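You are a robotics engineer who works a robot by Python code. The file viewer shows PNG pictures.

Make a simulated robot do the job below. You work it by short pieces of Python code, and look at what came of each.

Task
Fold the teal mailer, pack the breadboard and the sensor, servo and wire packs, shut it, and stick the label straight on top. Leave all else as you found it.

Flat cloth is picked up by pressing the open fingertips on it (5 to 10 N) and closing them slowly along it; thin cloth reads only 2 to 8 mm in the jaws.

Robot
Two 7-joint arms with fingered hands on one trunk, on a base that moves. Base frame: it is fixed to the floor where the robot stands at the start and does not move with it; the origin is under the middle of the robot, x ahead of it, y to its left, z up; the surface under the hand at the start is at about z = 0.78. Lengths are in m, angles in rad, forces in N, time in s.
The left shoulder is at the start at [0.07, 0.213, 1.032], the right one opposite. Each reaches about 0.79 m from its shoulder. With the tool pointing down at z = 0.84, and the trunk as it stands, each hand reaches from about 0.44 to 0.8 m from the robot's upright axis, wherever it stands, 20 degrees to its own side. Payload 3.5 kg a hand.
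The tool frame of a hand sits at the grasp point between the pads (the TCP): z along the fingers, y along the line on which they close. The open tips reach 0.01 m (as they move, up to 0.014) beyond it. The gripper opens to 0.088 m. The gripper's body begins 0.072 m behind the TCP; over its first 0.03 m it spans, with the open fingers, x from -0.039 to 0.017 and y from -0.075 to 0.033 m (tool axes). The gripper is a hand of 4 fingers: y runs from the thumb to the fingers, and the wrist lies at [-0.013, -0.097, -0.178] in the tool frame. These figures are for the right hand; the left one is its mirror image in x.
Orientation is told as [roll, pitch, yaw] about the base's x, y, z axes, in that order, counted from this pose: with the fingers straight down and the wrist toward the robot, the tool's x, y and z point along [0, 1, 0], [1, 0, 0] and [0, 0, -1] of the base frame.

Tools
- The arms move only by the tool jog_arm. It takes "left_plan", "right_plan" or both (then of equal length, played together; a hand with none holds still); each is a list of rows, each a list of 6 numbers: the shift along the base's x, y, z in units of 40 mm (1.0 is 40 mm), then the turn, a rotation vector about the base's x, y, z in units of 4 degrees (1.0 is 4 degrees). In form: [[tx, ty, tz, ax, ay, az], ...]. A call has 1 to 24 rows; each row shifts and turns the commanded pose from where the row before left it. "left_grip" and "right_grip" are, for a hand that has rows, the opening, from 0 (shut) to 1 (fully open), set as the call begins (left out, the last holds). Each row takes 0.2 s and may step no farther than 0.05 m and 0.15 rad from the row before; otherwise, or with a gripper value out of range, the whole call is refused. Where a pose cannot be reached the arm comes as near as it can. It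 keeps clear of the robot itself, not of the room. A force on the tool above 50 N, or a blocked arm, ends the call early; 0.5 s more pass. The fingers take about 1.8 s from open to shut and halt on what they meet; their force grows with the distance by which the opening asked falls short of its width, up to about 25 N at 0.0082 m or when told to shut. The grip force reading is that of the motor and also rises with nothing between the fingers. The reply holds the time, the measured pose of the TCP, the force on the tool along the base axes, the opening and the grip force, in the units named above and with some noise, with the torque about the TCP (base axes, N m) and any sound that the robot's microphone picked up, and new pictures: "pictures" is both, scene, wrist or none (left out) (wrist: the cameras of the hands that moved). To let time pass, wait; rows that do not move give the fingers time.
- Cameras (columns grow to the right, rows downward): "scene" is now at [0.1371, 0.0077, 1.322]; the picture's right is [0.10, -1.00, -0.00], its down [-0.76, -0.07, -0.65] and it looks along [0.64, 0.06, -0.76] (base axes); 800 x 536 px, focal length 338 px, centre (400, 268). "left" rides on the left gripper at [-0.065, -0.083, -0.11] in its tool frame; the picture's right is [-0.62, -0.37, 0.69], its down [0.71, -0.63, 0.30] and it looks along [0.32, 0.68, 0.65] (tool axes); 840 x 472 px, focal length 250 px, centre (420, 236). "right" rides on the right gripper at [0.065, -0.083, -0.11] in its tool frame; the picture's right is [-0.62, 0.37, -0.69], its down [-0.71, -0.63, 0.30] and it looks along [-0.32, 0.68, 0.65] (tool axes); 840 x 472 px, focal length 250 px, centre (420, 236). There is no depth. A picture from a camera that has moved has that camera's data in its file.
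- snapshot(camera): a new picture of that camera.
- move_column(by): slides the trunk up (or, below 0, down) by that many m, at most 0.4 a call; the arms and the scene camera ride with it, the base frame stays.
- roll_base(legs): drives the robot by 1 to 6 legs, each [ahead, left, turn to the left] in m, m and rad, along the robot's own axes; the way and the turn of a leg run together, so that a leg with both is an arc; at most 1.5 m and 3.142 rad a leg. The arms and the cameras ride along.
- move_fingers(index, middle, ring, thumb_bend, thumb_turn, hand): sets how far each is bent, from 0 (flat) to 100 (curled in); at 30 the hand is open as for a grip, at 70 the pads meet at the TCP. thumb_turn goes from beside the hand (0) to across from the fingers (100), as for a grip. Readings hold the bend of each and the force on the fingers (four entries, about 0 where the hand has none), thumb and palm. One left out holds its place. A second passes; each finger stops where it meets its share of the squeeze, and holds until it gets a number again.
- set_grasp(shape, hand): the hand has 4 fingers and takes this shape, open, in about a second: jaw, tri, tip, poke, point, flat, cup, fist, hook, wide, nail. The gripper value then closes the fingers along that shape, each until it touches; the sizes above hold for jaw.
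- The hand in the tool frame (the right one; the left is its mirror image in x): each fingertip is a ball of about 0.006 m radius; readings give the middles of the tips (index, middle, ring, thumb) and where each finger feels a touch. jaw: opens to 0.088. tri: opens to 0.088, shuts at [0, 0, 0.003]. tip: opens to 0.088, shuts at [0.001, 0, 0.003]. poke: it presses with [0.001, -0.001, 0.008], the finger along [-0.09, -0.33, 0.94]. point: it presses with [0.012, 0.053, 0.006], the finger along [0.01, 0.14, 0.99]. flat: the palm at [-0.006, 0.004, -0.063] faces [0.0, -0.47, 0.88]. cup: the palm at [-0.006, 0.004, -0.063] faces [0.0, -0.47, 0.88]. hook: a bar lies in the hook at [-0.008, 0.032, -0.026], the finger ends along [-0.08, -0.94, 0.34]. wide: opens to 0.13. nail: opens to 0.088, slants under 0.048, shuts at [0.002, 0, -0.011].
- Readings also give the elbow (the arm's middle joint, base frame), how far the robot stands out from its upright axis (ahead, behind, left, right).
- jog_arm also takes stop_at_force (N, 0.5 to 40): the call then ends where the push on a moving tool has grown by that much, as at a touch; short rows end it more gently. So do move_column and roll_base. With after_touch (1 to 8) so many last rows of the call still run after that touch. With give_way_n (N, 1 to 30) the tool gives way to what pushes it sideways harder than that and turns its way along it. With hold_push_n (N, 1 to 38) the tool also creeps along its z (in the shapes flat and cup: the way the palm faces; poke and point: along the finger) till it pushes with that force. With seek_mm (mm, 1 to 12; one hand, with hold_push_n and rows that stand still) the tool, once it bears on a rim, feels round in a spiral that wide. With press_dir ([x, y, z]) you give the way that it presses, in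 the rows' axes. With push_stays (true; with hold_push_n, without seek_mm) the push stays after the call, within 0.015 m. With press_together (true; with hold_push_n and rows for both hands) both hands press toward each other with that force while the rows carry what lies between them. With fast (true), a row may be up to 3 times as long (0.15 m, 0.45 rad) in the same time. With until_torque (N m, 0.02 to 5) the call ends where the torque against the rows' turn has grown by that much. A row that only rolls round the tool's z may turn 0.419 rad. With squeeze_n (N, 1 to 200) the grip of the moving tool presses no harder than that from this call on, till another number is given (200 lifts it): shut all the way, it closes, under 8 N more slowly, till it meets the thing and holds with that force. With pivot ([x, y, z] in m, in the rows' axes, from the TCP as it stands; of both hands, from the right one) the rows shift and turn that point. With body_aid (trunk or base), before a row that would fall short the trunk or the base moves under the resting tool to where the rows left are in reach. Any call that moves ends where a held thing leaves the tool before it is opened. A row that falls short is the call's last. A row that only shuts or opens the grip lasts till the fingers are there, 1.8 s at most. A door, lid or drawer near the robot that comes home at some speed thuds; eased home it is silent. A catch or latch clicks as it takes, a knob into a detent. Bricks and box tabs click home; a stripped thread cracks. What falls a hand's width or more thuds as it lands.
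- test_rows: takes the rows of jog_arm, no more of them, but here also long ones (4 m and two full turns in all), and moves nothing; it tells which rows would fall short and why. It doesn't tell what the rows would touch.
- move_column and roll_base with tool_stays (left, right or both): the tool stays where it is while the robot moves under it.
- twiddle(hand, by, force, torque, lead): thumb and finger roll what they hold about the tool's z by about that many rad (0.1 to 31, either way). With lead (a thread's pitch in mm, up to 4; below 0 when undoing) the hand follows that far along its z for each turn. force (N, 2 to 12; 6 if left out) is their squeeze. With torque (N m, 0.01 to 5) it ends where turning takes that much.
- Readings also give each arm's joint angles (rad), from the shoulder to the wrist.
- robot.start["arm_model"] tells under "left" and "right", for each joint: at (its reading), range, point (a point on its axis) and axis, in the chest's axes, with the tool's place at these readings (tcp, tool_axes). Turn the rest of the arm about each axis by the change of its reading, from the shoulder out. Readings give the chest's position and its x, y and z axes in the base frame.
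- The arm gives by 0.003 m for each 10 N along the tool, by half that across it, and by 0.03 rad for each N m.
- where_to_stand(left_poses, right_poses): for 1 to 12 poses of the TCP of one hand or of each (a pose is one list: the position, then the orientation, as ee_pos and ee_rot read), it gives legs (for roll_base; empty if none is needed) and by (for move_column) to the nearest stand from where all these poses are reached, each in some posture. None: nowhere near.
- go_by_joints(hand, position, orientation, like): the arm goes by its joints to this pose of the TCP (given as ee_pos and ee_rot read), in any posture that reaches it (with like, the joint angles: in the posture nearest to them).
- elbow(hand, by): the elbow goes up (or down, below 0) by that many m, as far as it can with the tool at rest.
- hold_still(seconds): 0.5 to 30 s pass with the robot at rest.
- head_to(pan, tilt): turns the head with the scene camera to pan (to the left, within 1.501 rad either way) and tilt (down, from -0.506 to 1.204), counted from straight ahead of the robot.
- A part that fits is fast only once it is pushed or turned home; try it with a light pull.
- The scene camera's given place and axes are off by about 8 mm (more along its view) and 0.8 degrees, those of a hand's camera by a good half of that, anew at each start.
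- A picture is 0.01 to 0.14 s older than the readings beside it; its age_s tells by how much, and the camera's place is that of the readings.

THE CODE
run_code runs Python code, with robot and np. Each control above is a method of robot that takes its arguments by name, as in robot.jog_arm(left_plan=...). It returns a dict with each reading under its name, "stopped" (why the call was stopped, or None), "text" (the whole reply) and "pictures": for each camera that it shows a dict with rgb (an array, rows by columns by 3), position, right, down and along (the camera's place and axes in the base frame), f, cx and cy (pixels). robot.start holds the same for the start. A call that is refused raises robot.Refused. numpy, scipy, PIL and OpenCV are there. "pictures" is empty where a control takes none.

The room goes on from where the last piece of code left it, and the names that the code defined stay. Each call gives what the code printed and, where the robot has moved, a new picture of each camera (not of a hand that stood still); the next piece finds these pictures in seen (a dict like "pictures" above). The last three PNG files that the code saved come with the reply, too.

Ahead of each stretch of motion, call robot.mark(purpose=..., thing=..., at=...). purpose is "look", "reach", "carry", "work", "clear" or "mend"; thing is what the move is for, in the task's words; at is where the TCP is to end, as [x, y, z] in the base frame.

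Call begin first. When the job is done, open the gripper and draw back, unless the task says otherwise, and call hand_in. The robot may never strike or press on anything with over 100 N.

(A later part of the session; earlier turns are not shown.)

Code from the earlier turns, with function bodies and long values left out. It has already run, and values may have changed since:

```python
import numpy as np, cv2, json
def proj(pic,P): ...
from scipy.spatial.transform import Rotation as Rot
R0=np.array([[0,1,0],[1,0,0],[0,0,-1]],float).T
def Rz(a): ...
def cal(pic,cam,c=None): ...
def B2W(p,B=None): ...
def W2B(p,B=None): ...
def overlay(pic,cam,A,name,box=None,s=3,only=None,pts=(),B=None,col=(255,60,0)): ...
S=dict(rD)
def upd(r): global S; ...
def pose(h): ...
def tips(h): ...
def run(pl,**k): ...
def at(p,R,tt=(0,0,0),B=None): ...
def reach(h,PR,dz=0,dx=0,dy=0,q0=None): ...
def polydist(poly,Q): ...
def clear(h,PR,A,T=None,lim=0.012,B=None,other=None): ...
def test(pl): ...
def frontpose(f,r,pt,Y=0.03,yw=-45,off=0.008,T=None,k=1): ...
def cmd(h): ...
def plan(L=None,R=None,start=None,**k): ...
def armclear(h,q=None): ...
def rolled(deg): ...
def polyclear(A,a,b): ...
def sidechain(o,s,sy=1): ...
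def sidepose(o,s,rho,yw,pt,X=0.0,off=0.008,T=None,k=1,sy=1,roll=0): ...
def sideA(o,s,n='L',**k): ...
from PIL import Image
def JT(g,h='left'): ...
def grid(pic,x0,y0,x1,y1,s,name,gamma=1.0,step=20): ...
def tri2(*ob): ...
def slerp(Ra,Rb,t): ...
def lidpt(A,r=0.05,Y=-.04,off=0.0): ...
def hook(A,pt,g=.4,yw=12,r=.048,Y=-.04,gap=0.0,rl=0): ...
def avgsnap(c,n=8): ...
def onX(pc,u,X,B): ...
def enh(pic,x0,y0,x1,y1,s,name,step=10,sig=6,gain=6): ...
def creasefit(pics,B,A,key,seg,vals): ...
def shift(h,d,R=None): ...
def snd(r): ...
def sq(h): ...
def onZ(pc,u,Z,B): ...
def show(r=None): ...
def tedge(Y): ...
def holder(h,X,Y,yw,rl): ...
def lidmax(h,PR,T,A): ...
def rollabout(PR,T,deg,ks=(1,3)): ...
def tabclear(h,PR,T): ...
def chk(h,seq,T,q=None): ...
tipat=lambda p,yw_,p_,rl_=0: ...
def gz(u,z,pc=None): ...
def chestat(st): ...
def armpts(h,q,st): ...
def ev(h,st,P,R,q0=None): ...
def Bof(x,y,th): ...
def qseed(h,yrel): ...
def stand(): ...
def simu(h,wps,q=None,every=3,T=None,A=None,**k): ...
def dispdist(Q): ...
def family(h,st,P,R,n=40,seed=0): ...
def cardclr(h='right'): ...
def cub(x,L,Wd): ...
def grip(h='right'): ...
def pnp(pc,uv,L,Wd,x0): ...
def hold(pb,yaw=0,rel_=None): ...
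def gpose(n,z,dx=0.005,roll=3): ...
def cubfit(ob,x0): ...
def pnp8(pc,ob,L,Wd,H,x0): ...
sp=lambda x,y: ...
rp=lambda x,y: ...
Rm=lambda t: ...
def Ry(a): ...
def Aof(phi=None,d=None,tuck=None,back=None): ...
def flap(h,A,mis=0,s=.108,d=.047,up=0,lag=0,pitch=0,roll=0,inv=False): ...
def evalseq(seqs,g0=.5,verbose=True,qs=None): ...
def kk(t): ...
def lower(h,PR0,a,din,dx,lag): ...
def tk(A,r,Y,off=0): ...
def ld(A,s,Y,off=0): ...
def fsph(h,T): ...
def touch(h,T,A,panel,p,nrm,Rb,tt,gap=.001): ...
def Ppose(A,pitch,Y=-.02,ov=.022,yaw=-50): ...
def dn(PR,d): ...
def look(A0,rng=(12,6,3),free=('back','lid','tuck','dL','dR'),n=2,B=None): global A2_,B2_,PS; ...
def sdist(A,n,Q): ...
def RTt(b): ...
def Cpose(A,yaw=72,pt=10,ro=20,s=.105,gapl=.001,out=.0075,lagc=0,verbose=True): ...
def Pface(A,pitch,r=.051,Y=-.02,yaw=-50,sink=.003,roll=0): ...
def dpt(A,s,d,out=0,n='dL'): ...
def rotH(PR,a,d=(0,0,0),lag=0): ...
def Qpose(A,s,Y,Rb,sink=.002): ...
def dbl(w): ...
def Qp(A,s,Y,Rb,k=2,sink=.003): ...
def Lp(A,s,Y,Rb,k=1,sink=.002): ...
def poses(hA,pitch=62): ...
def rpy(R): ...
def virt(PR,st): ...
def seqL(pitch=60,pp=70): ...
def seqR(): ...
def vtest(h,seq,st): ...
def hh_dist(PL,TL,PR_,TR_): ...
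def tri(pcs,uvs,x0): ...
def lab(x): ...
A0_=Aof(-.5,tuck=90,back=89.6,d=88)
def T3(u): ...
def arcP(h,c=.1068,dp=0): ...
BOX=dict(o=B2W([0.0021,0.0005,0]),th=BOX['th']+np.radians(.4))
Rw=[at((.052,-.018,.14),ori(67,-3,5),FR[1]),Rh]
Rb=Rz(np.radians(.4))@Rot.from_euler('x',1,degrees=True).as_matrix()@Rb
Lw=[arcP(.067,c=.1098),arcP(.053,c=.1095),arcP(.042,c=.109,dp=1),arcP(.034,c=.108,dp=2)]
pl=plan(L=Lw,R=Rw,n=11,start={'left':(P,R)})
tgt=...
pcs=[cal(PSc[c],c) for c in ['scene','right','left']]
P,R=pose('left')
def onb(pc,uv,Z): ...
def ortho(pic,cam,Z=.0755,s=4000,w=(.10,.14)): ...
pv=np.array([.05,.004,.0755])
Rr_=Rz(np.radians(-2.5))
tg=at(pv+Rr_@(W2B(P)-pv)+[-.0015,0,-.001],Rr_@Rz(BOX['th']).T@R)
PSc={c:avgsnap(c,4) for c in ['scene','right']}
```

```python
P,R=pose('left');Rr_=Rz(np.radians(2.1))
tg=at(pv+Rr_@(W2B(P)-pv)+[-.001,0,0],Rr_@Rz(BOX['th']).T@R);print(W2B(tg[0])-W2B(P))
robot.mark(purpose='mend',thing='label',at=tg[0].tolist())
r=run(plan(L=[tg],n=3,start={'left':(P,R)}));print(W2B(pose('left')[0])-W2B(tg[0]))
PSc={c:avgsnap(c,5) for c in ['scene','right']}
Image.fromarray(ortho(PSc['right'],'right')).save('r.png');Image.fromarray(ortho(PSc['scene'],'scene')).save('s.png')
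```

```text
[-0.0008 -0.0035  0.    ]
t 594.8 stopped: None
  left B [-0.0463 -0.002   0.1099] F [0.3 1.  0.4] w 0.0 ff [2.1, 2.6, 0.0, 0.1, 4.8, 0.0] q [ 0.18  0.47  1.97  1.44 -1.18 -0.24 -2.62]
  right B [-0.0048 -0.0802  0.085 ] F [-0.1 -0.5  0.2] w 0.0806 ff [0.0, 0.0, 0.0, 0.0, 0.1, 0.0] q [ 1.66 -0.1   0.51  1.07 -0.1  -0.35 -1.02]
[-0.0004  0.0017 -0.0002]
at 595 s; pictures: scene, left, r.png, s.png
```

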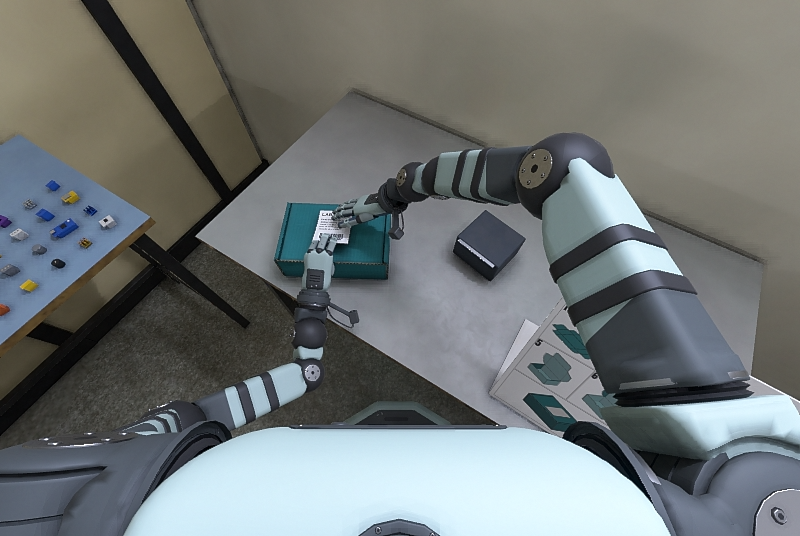

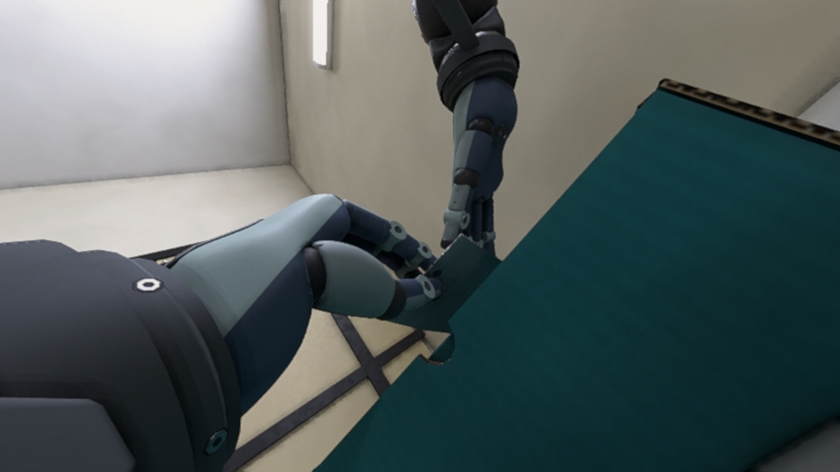

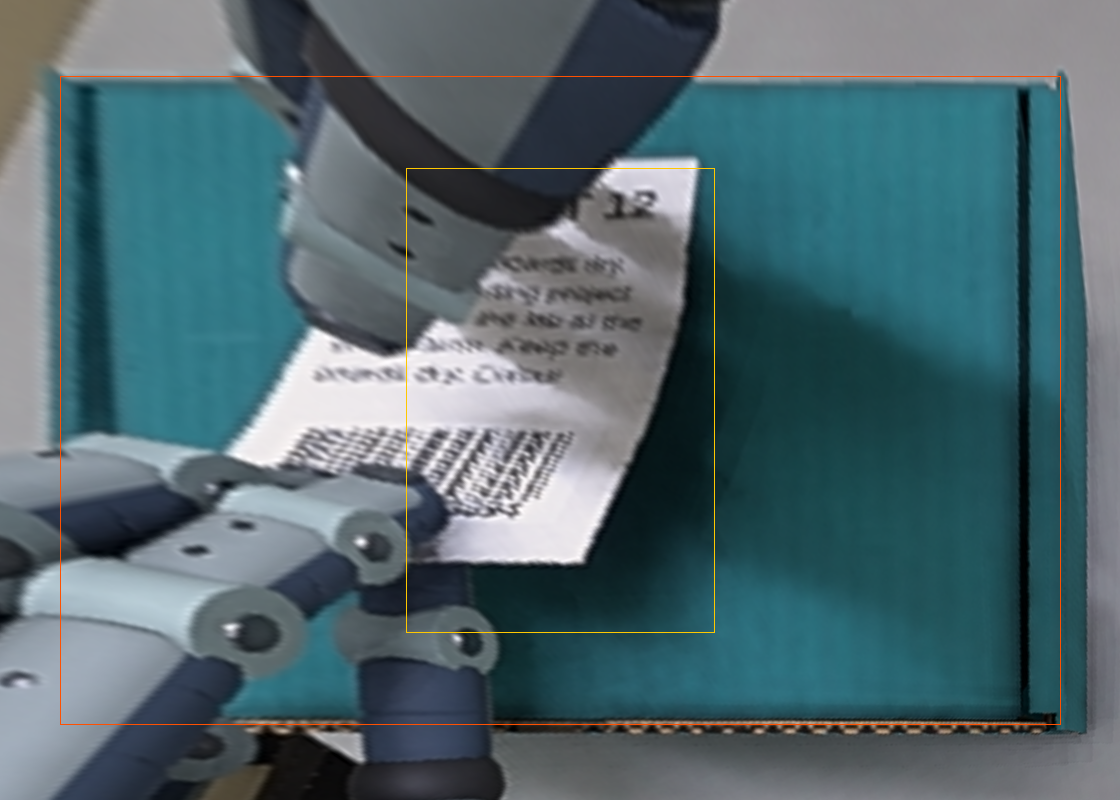

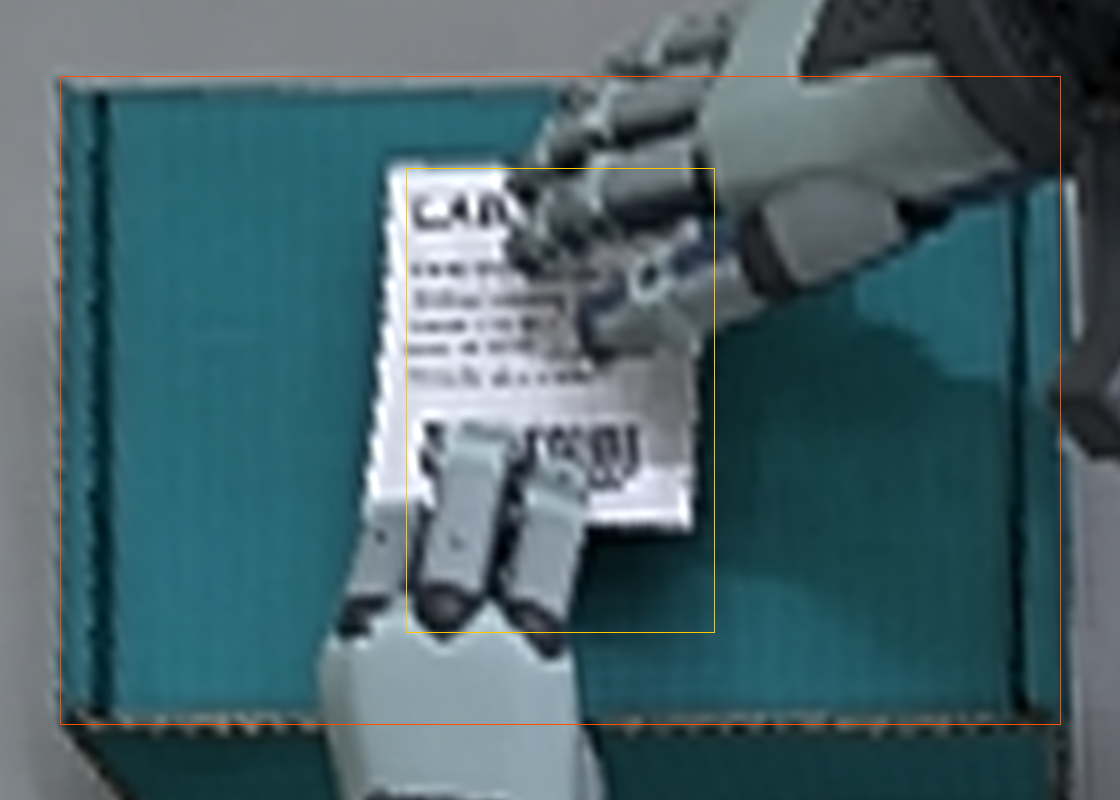

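```python
cr=pose('right');tg=dn(cr,(0,.003,-.032))
robot.mark(purpose='work',thing='label',at=dn(cr,(0,.003,-.026))[0].tolist())
r=run(plan(R=[tg],n=8,start={'right':cr}),stop_at_force=13);print(W2B(tips('right')).round(4),r.get('heard'))
PSd={c:avgsnap(c,2) for c in ['scene','right']}
Image.fromarray(ortho(PSd['right'],'right')).save('r.png');Image.fromarray(ortho(PSd['scene'],'scene')).save('s.png')
```

```text
t 596.9 stopped: None
  left B [-0.0472 -0.0022  0.1099] F [ 1.   0.6 -1.3] w 0.0 ff [2.1, 2.0, 0.0, 0.0, 4.5, 0.0] q [ 0.18  0.47  1.97  1.43 -1.18 -0.24 -2.61]
  right B [-0.0023 -0.0762  0.0595] F [-1.9 -3.3 10.2] w 0.0806 ff [0.0, 7.0, 4.2, 0.0, 0.0, 0.0] q [ 1.56 -0.11  0.5   0.98 -0.14 -0.33 -1.05]
[[ 0.0194  0.0016  0.0827]
 [ 0.0397  0.0059  0.08  ]
 [ 0.0539 -0.0094  0.0806]
 [-0.0145 -0.0214  0.1029]] None
at 597 s; pictures: scene, right, r.png, s.png
```

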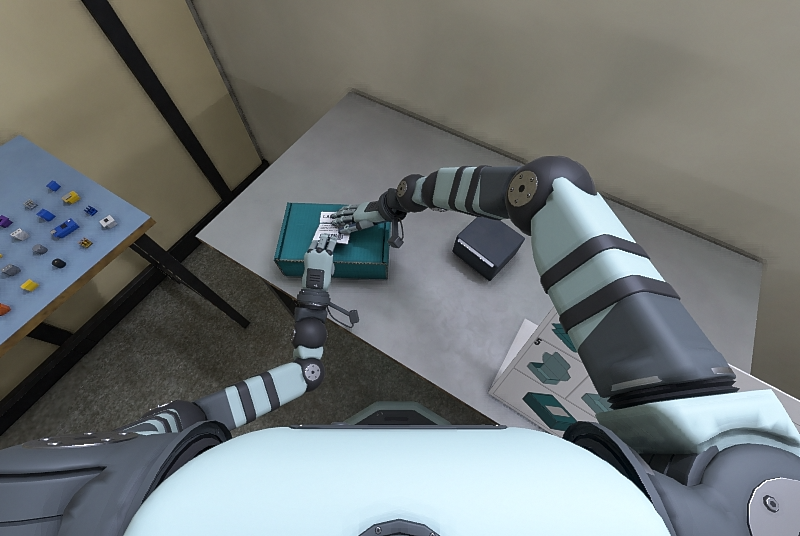

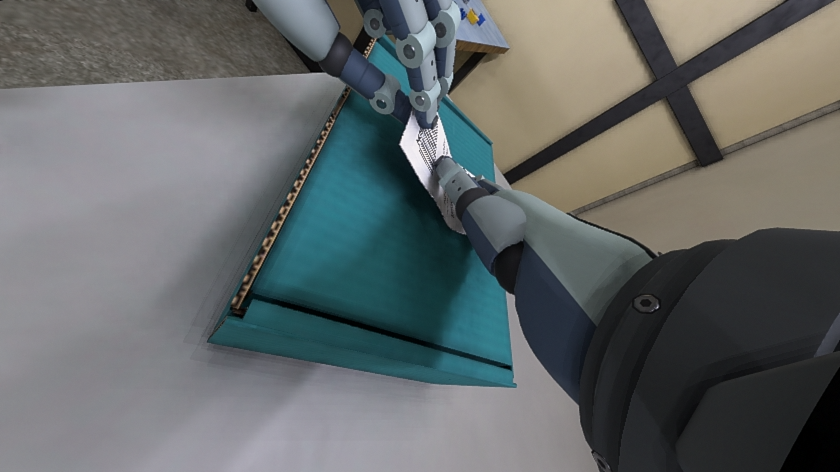

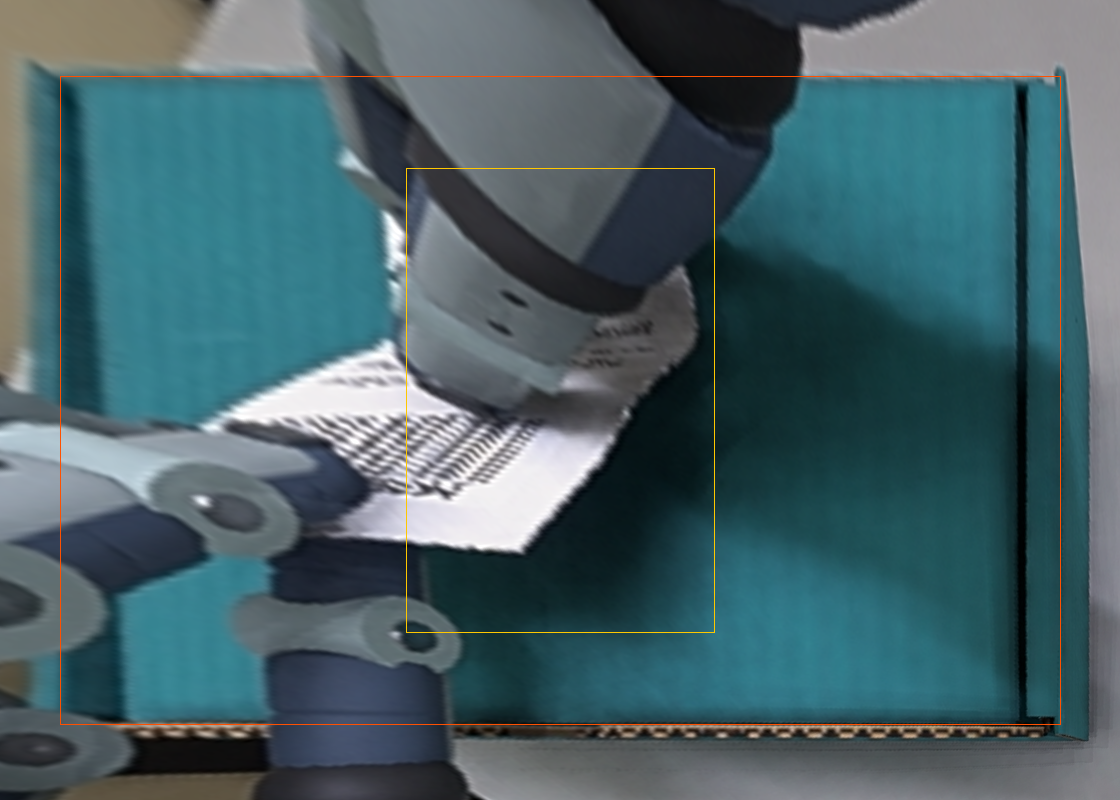

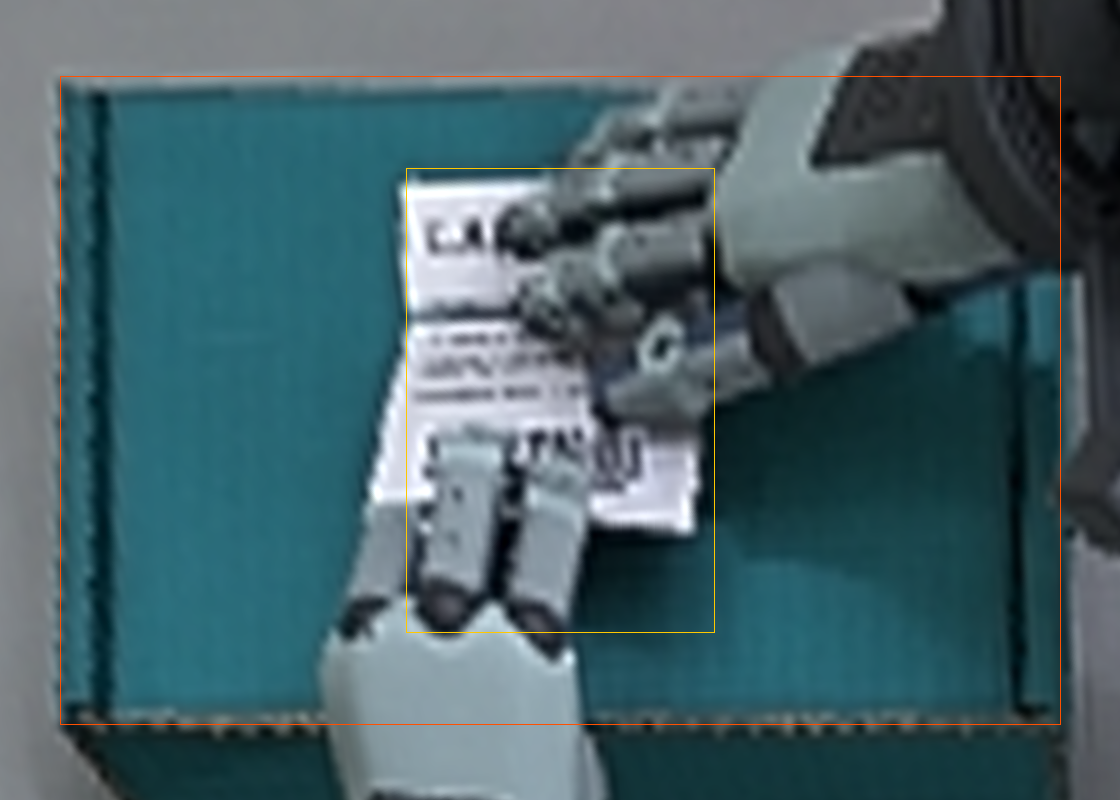

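```python
PSd={c:avgsnap(c,8) for c in ['scene','right']}
im=ortho(PSd['scene'],'scene',s=8000,w=(.09,.07));Image.fromarray(im).save('s.png')
overlay(PSd['right'],'right',None,'r.png',box=(385,100,505,250),s=7)
def edge_angle(pic,cam,p0,p1,n=25,half=.006,Z=.0755,ch=0):
    pc=cal(pic,cam);p0=np.array(p0);p1=np.array(p1);t=(p1-p0)/np.linalg.norm(p1-p0);nn=np.array([-t[1],t[0]]);o=np.linspace(-half,half,121);pts=[]
    g=pic['rgb'][...,ch].astype(np.float32)
    for s in np.linspace(0,1,n):
        q=p0+(p1-p0)*s+o[:,None]*nn;uv=np.array([proj(pc,B2W([x,y,Z])) for x,y in q]).astype(np.float32)-.5
        v=cv2.remap(g,uv[:,0][None],uv[:,1][None],cv2.INTER_CUBIC)[0];dv=np.abs(np.gradient(v));k=dv.argmax();w=np.where(np.abs(np.arange(121)-k)<22,np.maximum(dv-.3*dv.max(),0),0)
        pts.append(p0+(p1-p0)*s+nn*(w@o/w.sum()))
    pts=np.array(pts);c=pts.mean(0);u=np.linalg.svd(pts-c)[2][0];u*=np.sign(u@t)
    return round(float(np.degrees(np.arctan2(t[0]*u[1]-t[1]*u[0],t@u))),2),c.round(4),round(float(np.abs((pts-c)@[-u[1],u[0]]).max()),4)
print('far',edge_angle(PSd['scene'],'scene',(.054,.036),(.054,.006)),'left',edge_angle(PSd['scene'],'scene',(.05,.039),(.022,.039)))
print('box back',edge_angle(PSd['scene'],'scene',(.077,.105),(.077,.0)),'box left gap',edge_angle(PSd['scene'],'scene',(.07,.125),(-.07,.125),half=.004))
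```

```text
far (2.12, array([0.0546, 0.021 ]), 0.0003) left (-0.24, array([0.036 , 0.0382]), 0.0047)
box back (0.0, array([0.0783, 0.0525]), 0.0007) box left gap (-0.22, array([0.    , 0.1254]), 0.0008)
at 597 s; pictures: s.png, r.png
```

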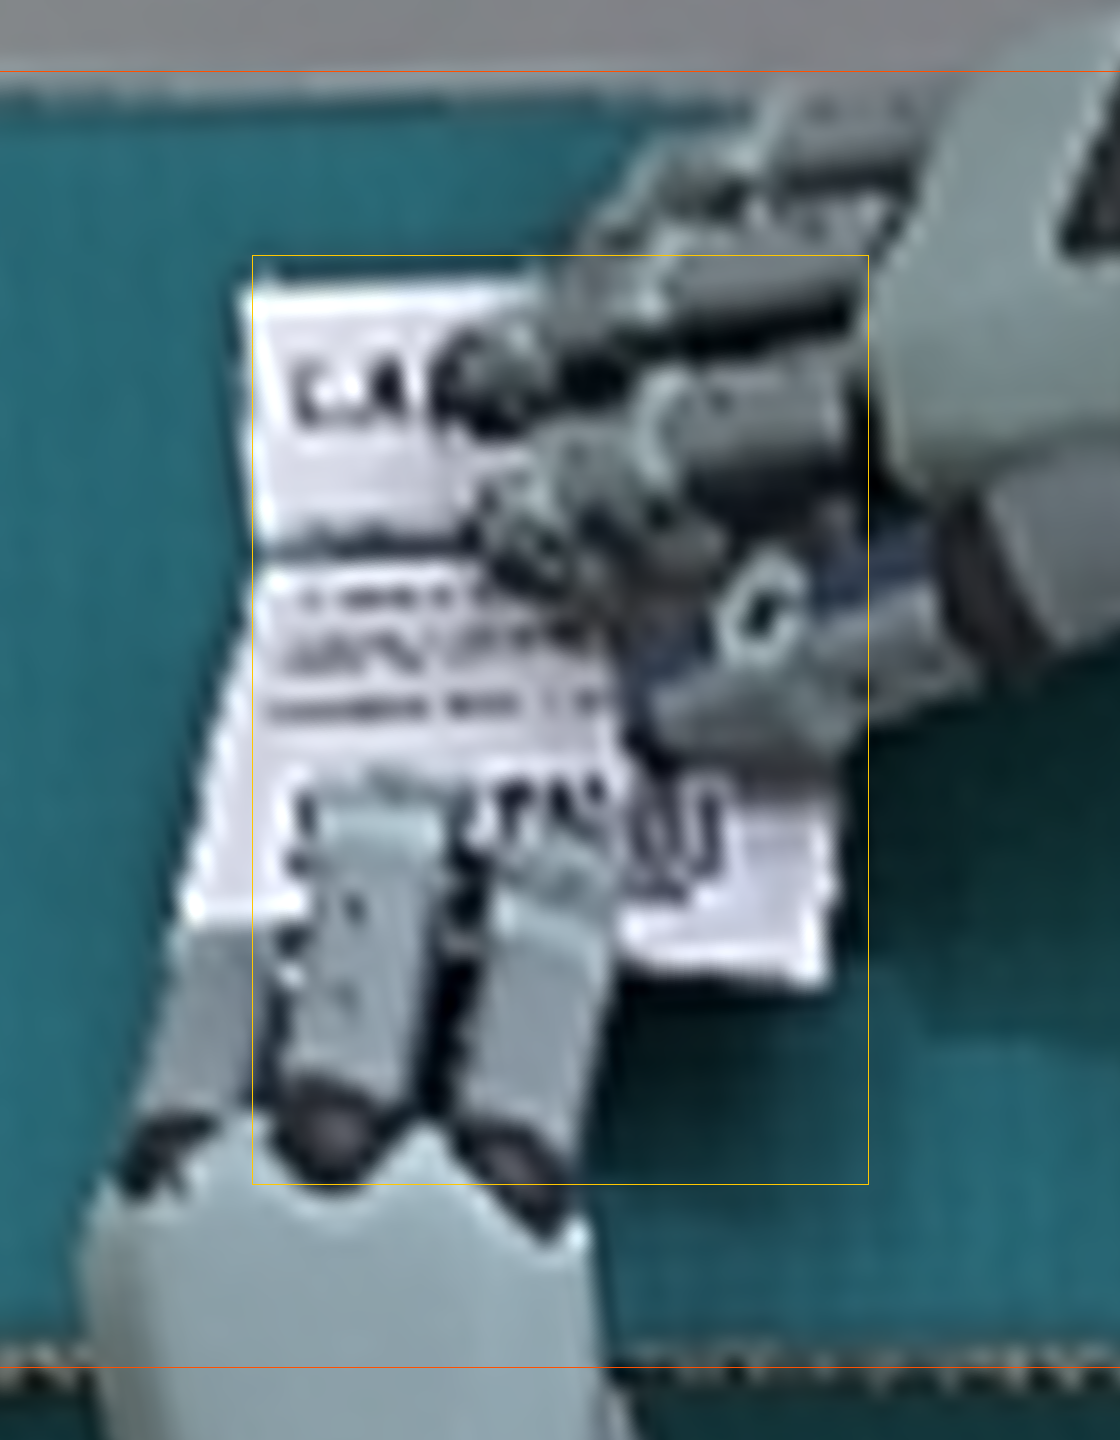

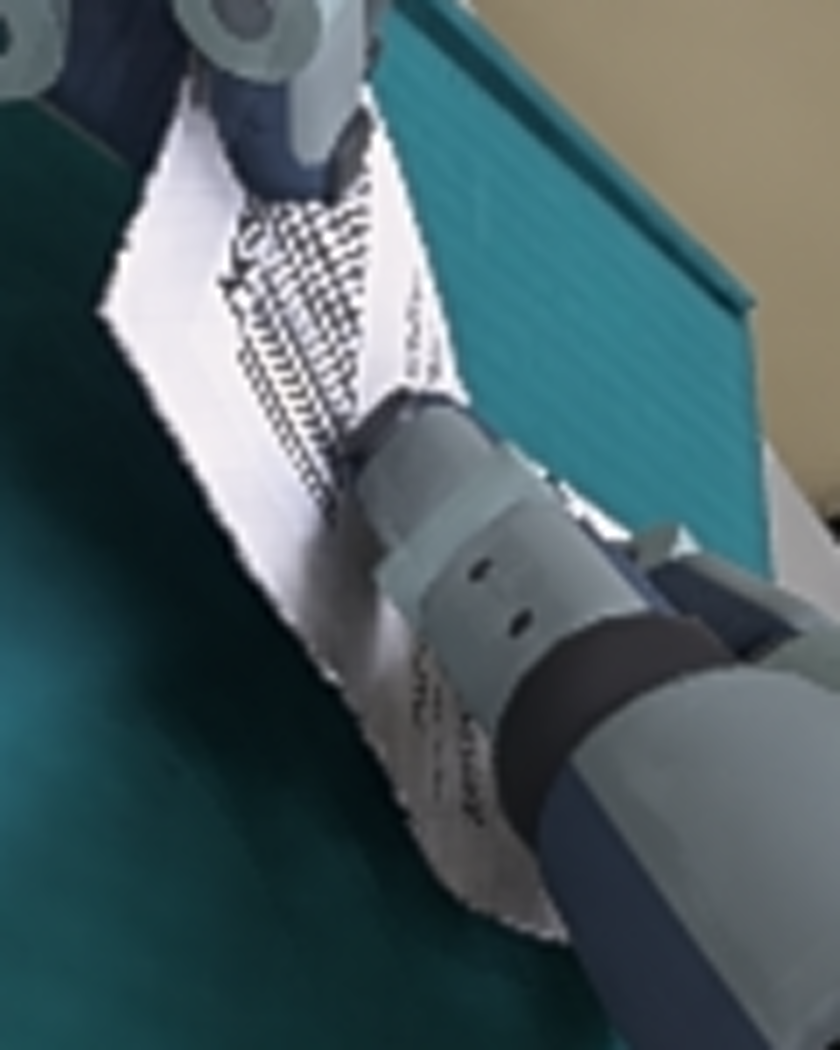

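```python
robot.mark(purpose='clear',thing='label',at=dn(pose('left'),(-.03,0,0))[0].tolist())
r=upd(robot.jog_arm(left_plan=[[0]*6]*3,left_grip=.17));show(r);print(r['left_fingertips'],r.get('left_touch'))
PSd={c:avgsnap(c,2) for c in ['scene','right','left']}
overlay(PSd['right'],'right',None,'r.png',box=(330,40,530,260),s=5)
overlay(PSd['left'],'left',None,'l.png',box=(360,200,540,370),s=6)
```

```text
t 599.8 stopped: None left_mean force: [0.63, -0.05, -0.27] right_mean force: [-1.09, -1.62, 12.72]
  left B [-0.0468 -0.0018  0.1098] F [ 0.6 -1.5  0.1] w 0.0135 ff [0.0, 0.1, 0.0, 0.0, 0.4, 0.0] q [ 0.18  0.47  1.97  1.43 -1.18 -0.24 -2.61]
  right B [-0.0032 -0.0737  0.0626] F [-0.4  0.2 13.2] w 0.0806 ff [0.1, 10.5, 3.0, 0.1, 0.1, 0.0] q [ 1.56 -0.1   0.5   0.98 -0.14 -0.33 -1.05]
[[-0.0071, 0.0134, 0.0033], [0.0082, 0.0135, 0.0041], [0.0213, -0.0054, -0.0471], [-0.0006, -0.0137, 0.0028]] [None, None, None, [0.0001, -0.0082, 0.0047]]
at 600 s; pictures: scene, left, r.png, l.png
```

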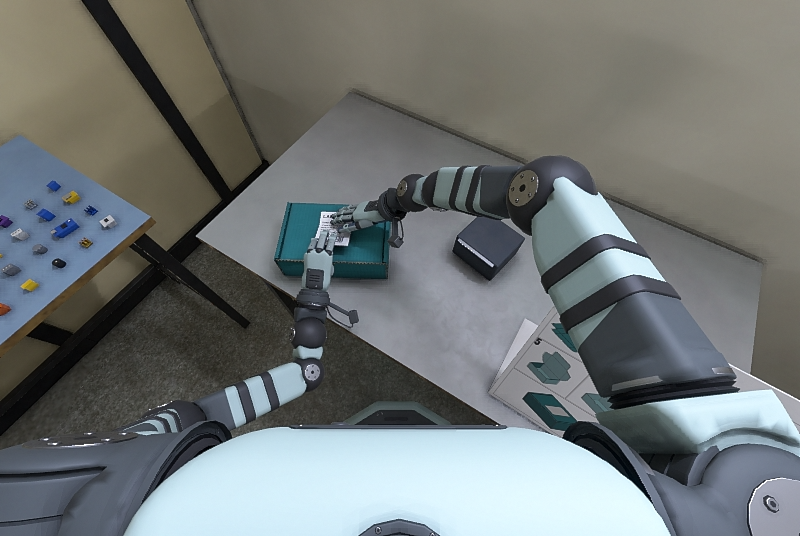

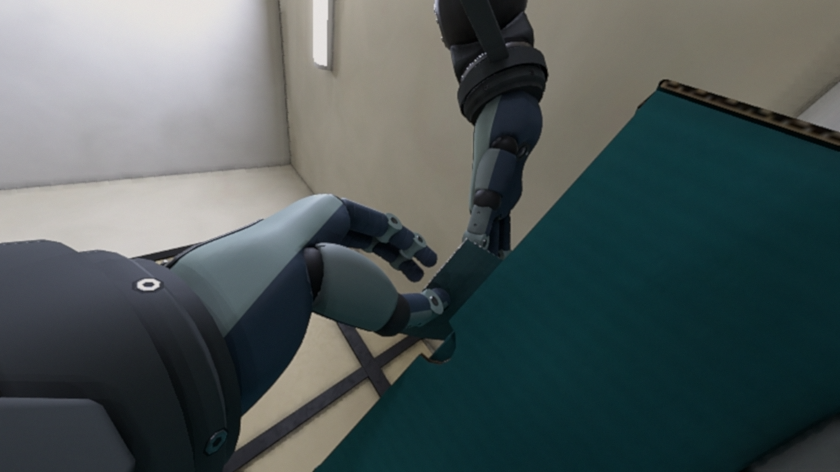

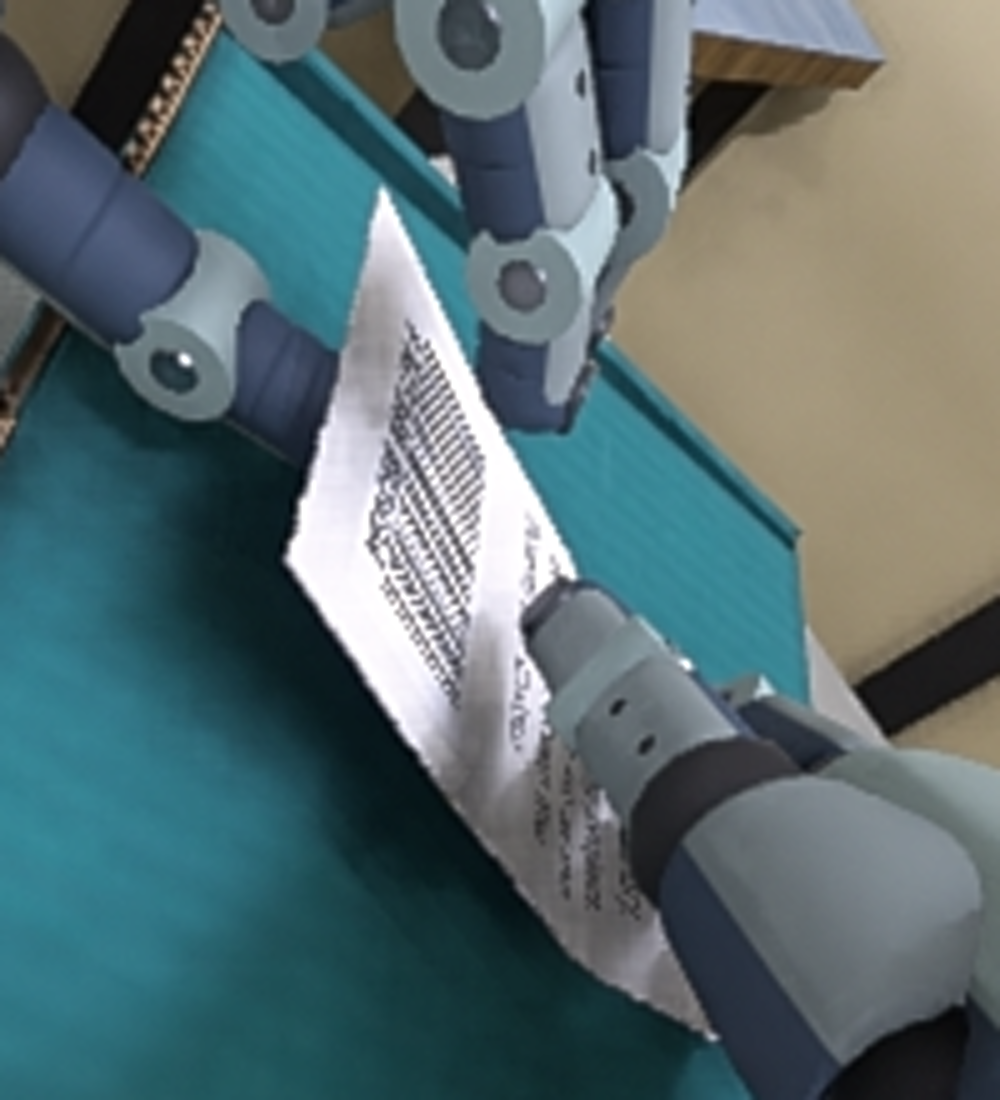

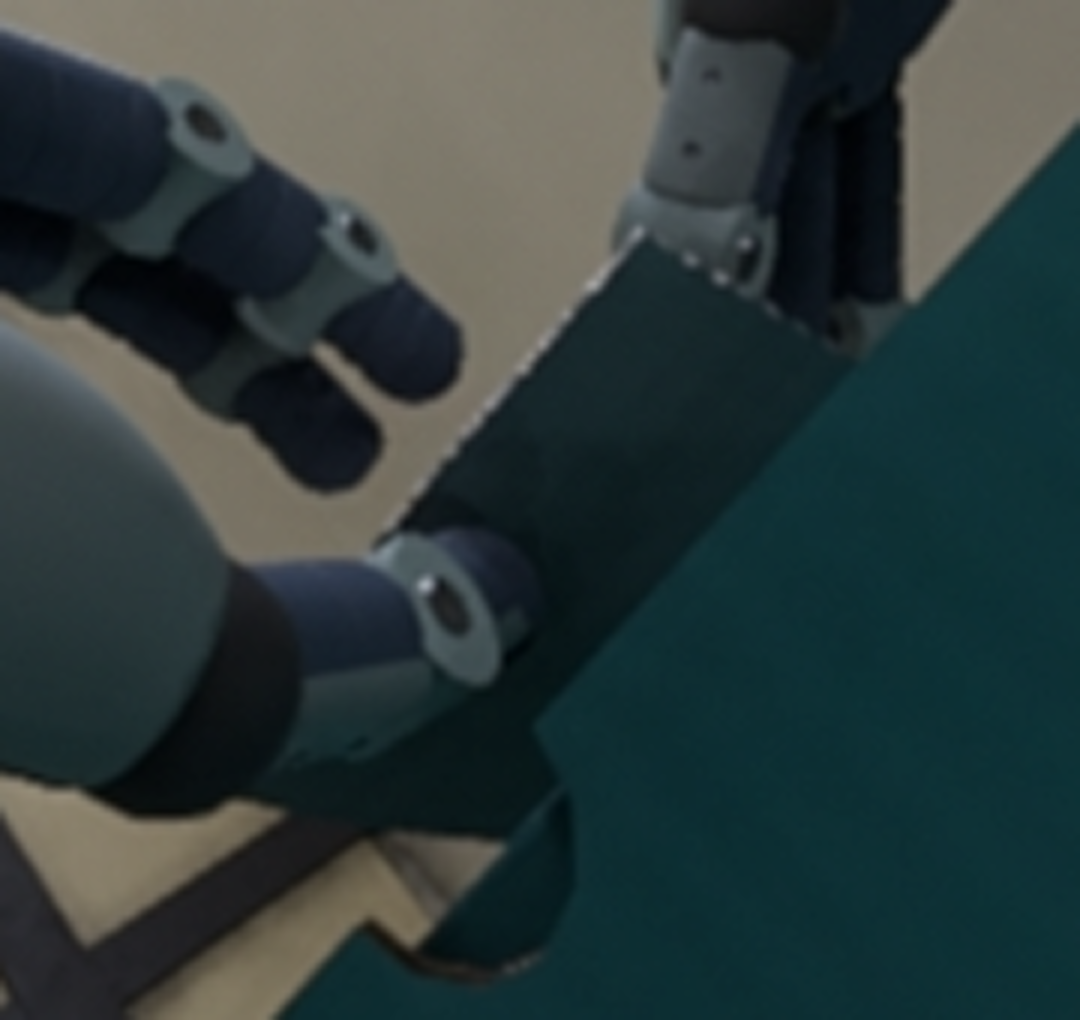

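```python
cl=pose('left');tg=dn(cl,(-.022,0,.001))
r=run(plan(L=[tg],n=6,start={'left':cl}),stop_at_force=4);print(W2B(pose('left')[0])-W2B(cl[0]),r.get('left_touch'))
PSd={c:avgsnap(c,2) for c in ['scene','right','left']}
overlay(PSd['right'],'right',None,'r.png',box=(300,40,530,260),s=5)
Image.fromarray(ortho(PSd['scene'],'scene')).save('s.png')
```

```text
t 601.3 stopped: stopped in row 4 (left hand): the force on the tool changed by as much as was asked; the commanded pose now lies on the row's line, as far along as the tool got
  left B [-0.0527 -0.0005  0.1086] F [ 0.9 -0.8 -0.4] w 0.0156 ff [0.0, 0.1, 0.0, 0.0, 0.2, 0.0] q [ 0.17  0.47  1.96  1.44 -1.19 -0.24 -2.61]
  right B [-0.002  -0.07    0.0657] F [0.3 0.9 5.5] w 0.0806 ff [0.0, 5.6, 0.0, 0.0, 0.0, 0.0] q [ 1.57 -0.09  0.5   1.   -0.16 -0.31 -1.06]
[-0.0058  0.0013 -0.0012] [None, None, None, [0.0013, -0.0083, 0.0028]]
at 601 s; pictures: scene, right, left, r.png, s.png
```

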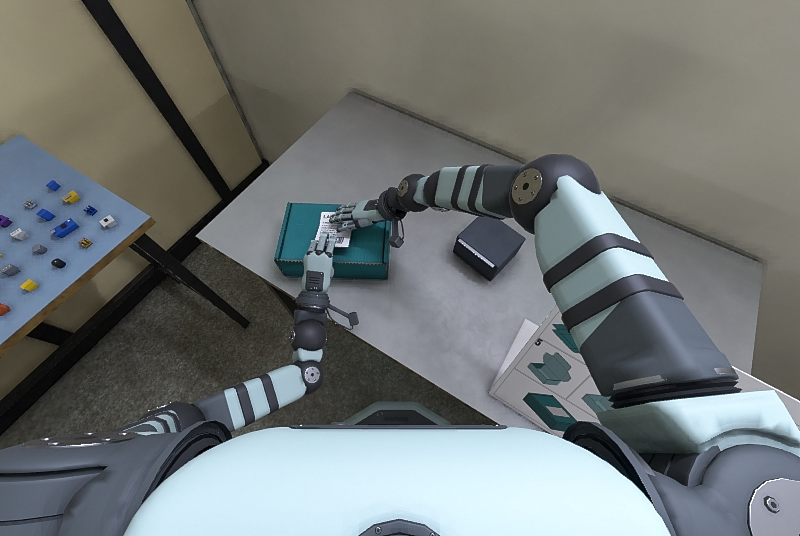

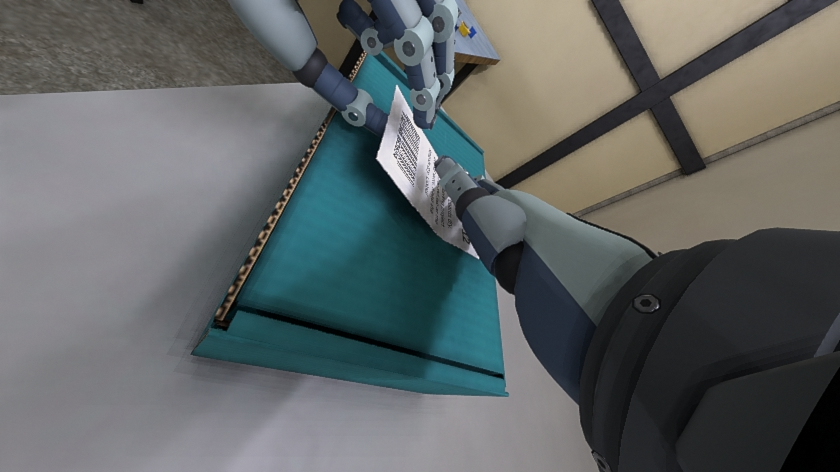

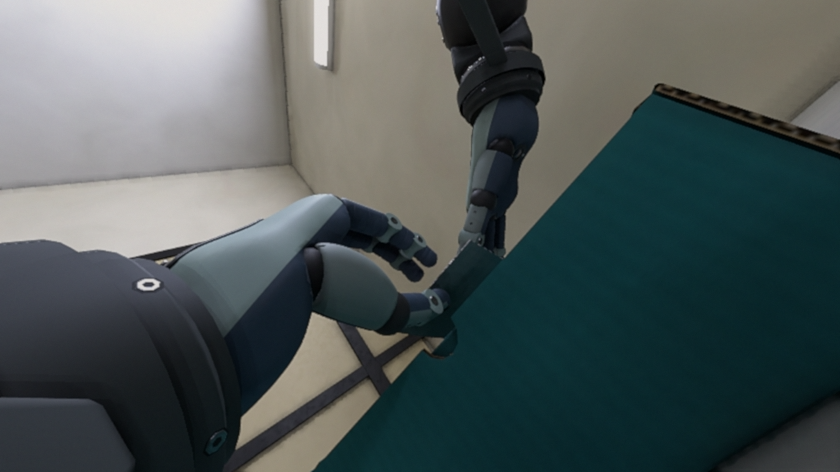

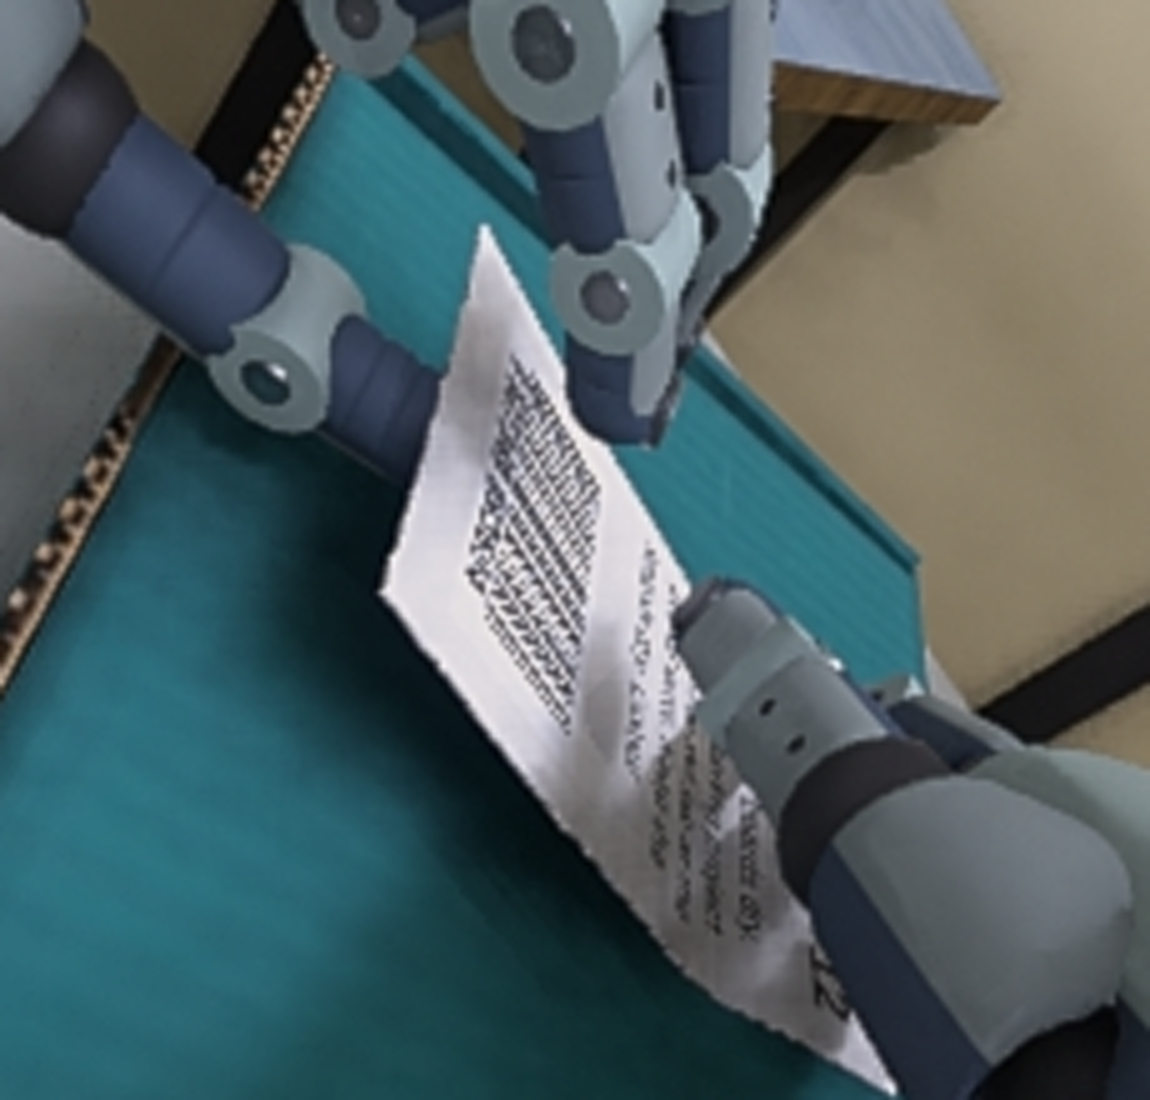

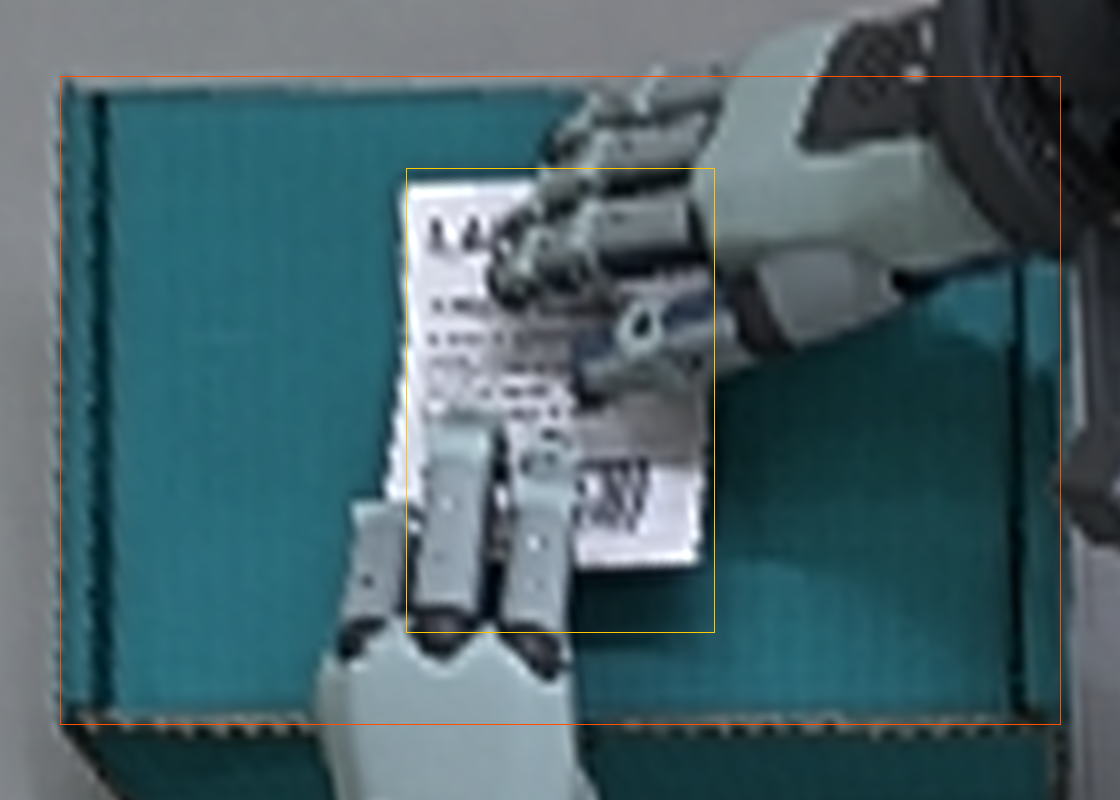

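```python
cl=pose('left');TL=np.array(S['left_fingertips']);Kt=np.array([0.001,-0.0083,0.003]);K=W2B(cl[0]+cl[1]@Kt);Rb=Rz(BOX['th']).T@cl[1];print(K,W2B(tips('right')).round(3))
def rollP(a,d=(0,0,0)): return at(K+np.array(d),Ry(a)@Rb,Kt)
q=np.array(S['left_joint angles'])
for a in [0,10,20,30,40,50,60]:
    x=rollP(a);m,q=reach('left',x,q0=q);print(a,Rot.from_matrix(Rz(BOX['th']).T@x[1]@R0.T).as_euler('ZXY',degrees=True).round(0),m,q.round(2),hh_dist(x,TL,dn(pose('right'),(0,0,-.004)),np.array(S['right_fingertips'])),clear('left',x,A0_,T=TL))
for a in [35,45,55]:
    test(plan(L=[rollP(a/2),rollP(a),rollP(a,(-.02,0,0))],n=12,start={'left':cl}))
```

```text
[-0.0523  0.0012  0.0999] [[ 0.019  0.007  0.092]
 [ 0.039  0.004  0.083]
 [ 0.055 -0.005  0.088]
 [-0.015 -0.017  0.111]]
0 [ -2.   5. -72.] 0.33 [ 0.1   0.45  2.09  1.46 -1.09 -0.3  -2.67] tip0-tip3 0.022 tip3/front:8 thb/front:9 tip3/tuck:9 tip3/lid:9
10 [ -3.   5. -62.] 0.29 [ 0.16  0.56  1.99  1.65 -1.07 -0.01 -2.72] tip0-tip3 0.019 
20 [ -4.   4. -52.] 0.29 [ 0.28  0.66  1.86  1.78 -1.07  0.28 -2.71] tip0-tip3 0.015 
30 [ -4.   3. -42.] 0.37 [ 0.46  0.74  1.69  1.89 -1.04  0.57 -2.63] tip0-tip3 0.012 
40 [ -5.   3. -32.] 0.51 [ 0.53  0.8   1.73  1.96 -0.82  0.8  -2.5 ] tip0-tip3 0.009 
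50 [ -5.   2. -22.] 0.51 [ 0.59  0.84  1.86  2.   -0.34  0.98 -2.16] tip0-tip3 0.007 
60 [ -5.   1. -12.] 0.50 [ 0.67  0.82  2.07  1.97  0.42  1.03 -1.62] tip0-tip3 0.004 
12 rows: ok
12 rows: ok
12 rows: ok
at 601 s; pictures: scene
```

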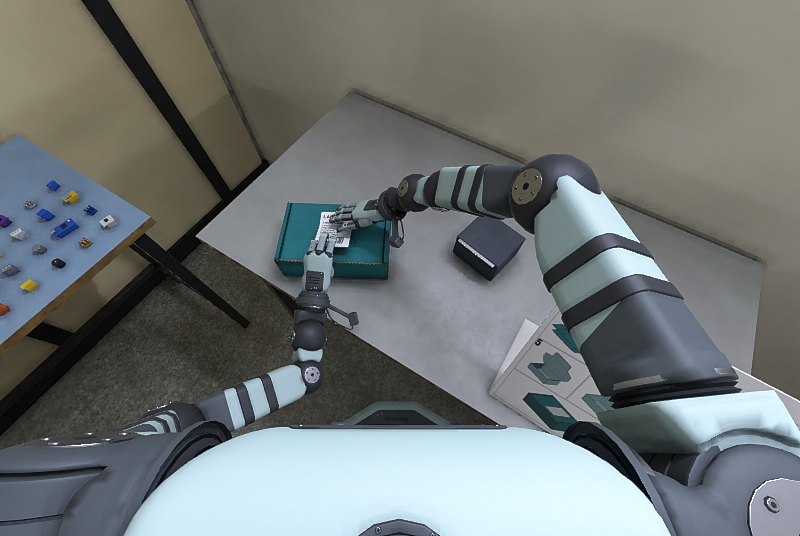

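```python
robot.mark(purpose='work',thing='label',at=pose('right')[0].tolist())
r=upd(robot.jog_arm(right_plan=[[0]*6]*2,hold_push_n=12,press_dir=[0,0,-1],push_stays=True));show(r)
cl=pose('left');K=W2B(cl[0]+cl[1]@Kt);Rb=Rz(BOX['th']).T@cl[1]
Lw=[rollP(a) for a in [10,21,32,42]]
robot.mark(purpose='clear',thing='label',at=Lw[-1][0].tolist())
r=run(plan(L=Lw,n=11,start={'left':cl}),stop_at_force=7);print(W2B(pose('left')[0]+pose('left')[1]@Kt)-K,r.get('left_touch'),r.get('heard'))
PSd={c:avgsnap(c,2) for c in ['scene','right','left']}
overlay(PSd['right'],'right',None,'r.png',box=(300,40,530,260),s=5)
overlay(PSd['left'],'left',None,'l.png',box=(340,190,620,440),s=4)
```

```text
t 602.2 stopped: None left_mean force: [0.64, -0.1, -0.13] right_mean force: [-0.47, -0.5, 7.27]
  left B [-0.0513 -0.0017  0.1088] F [ 0.1 -1.2  0. ] w 0.0145 ff [0.0, 0.0, 0.0, 0.0, 0.3, 0.1] q [ 0.17  0.47  1.96  1.44 -1.19 -0.24 -2.61]
  right B [-0.0012 -0.0723  0.0625] F [-0.7 -1.2  7.3] w 0.0806 ff [0.1, 7.5, 0.1, 0.1, 0.1, 0.0] q [ 1.56 -0.09  0.5   0.99 -0.17 -0.31 -1.06]
t 604.9 stopped: None
  left B [-0.0441 -0.0013  0.1066] F [ 1.   0.1 -0.4] w 0.0153 ff [0.0, 0.1, 0.0, 0.0, 0.7, 0.0] q [ 0.32  0.73  2.06  1.98 -0.64  0.79 -2.58]
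  right B [-0.0004 -0.0705  0.0589] F [-1.9 -0.3 10.1] w 0.0806 ff [0.1, 10.4, 0.0, 0.0, 0.0, 0.0] q [ 1.53 -0.09  0.5   0.96 -0.18 -0.31 -1.07]
[ 0.0013  0.0005 -0.0002] [None, None, None, [-0.0004, -0.0103, -0.0016]] None
at 605 s; pictures: scene, right, left, r.png, l.png
```

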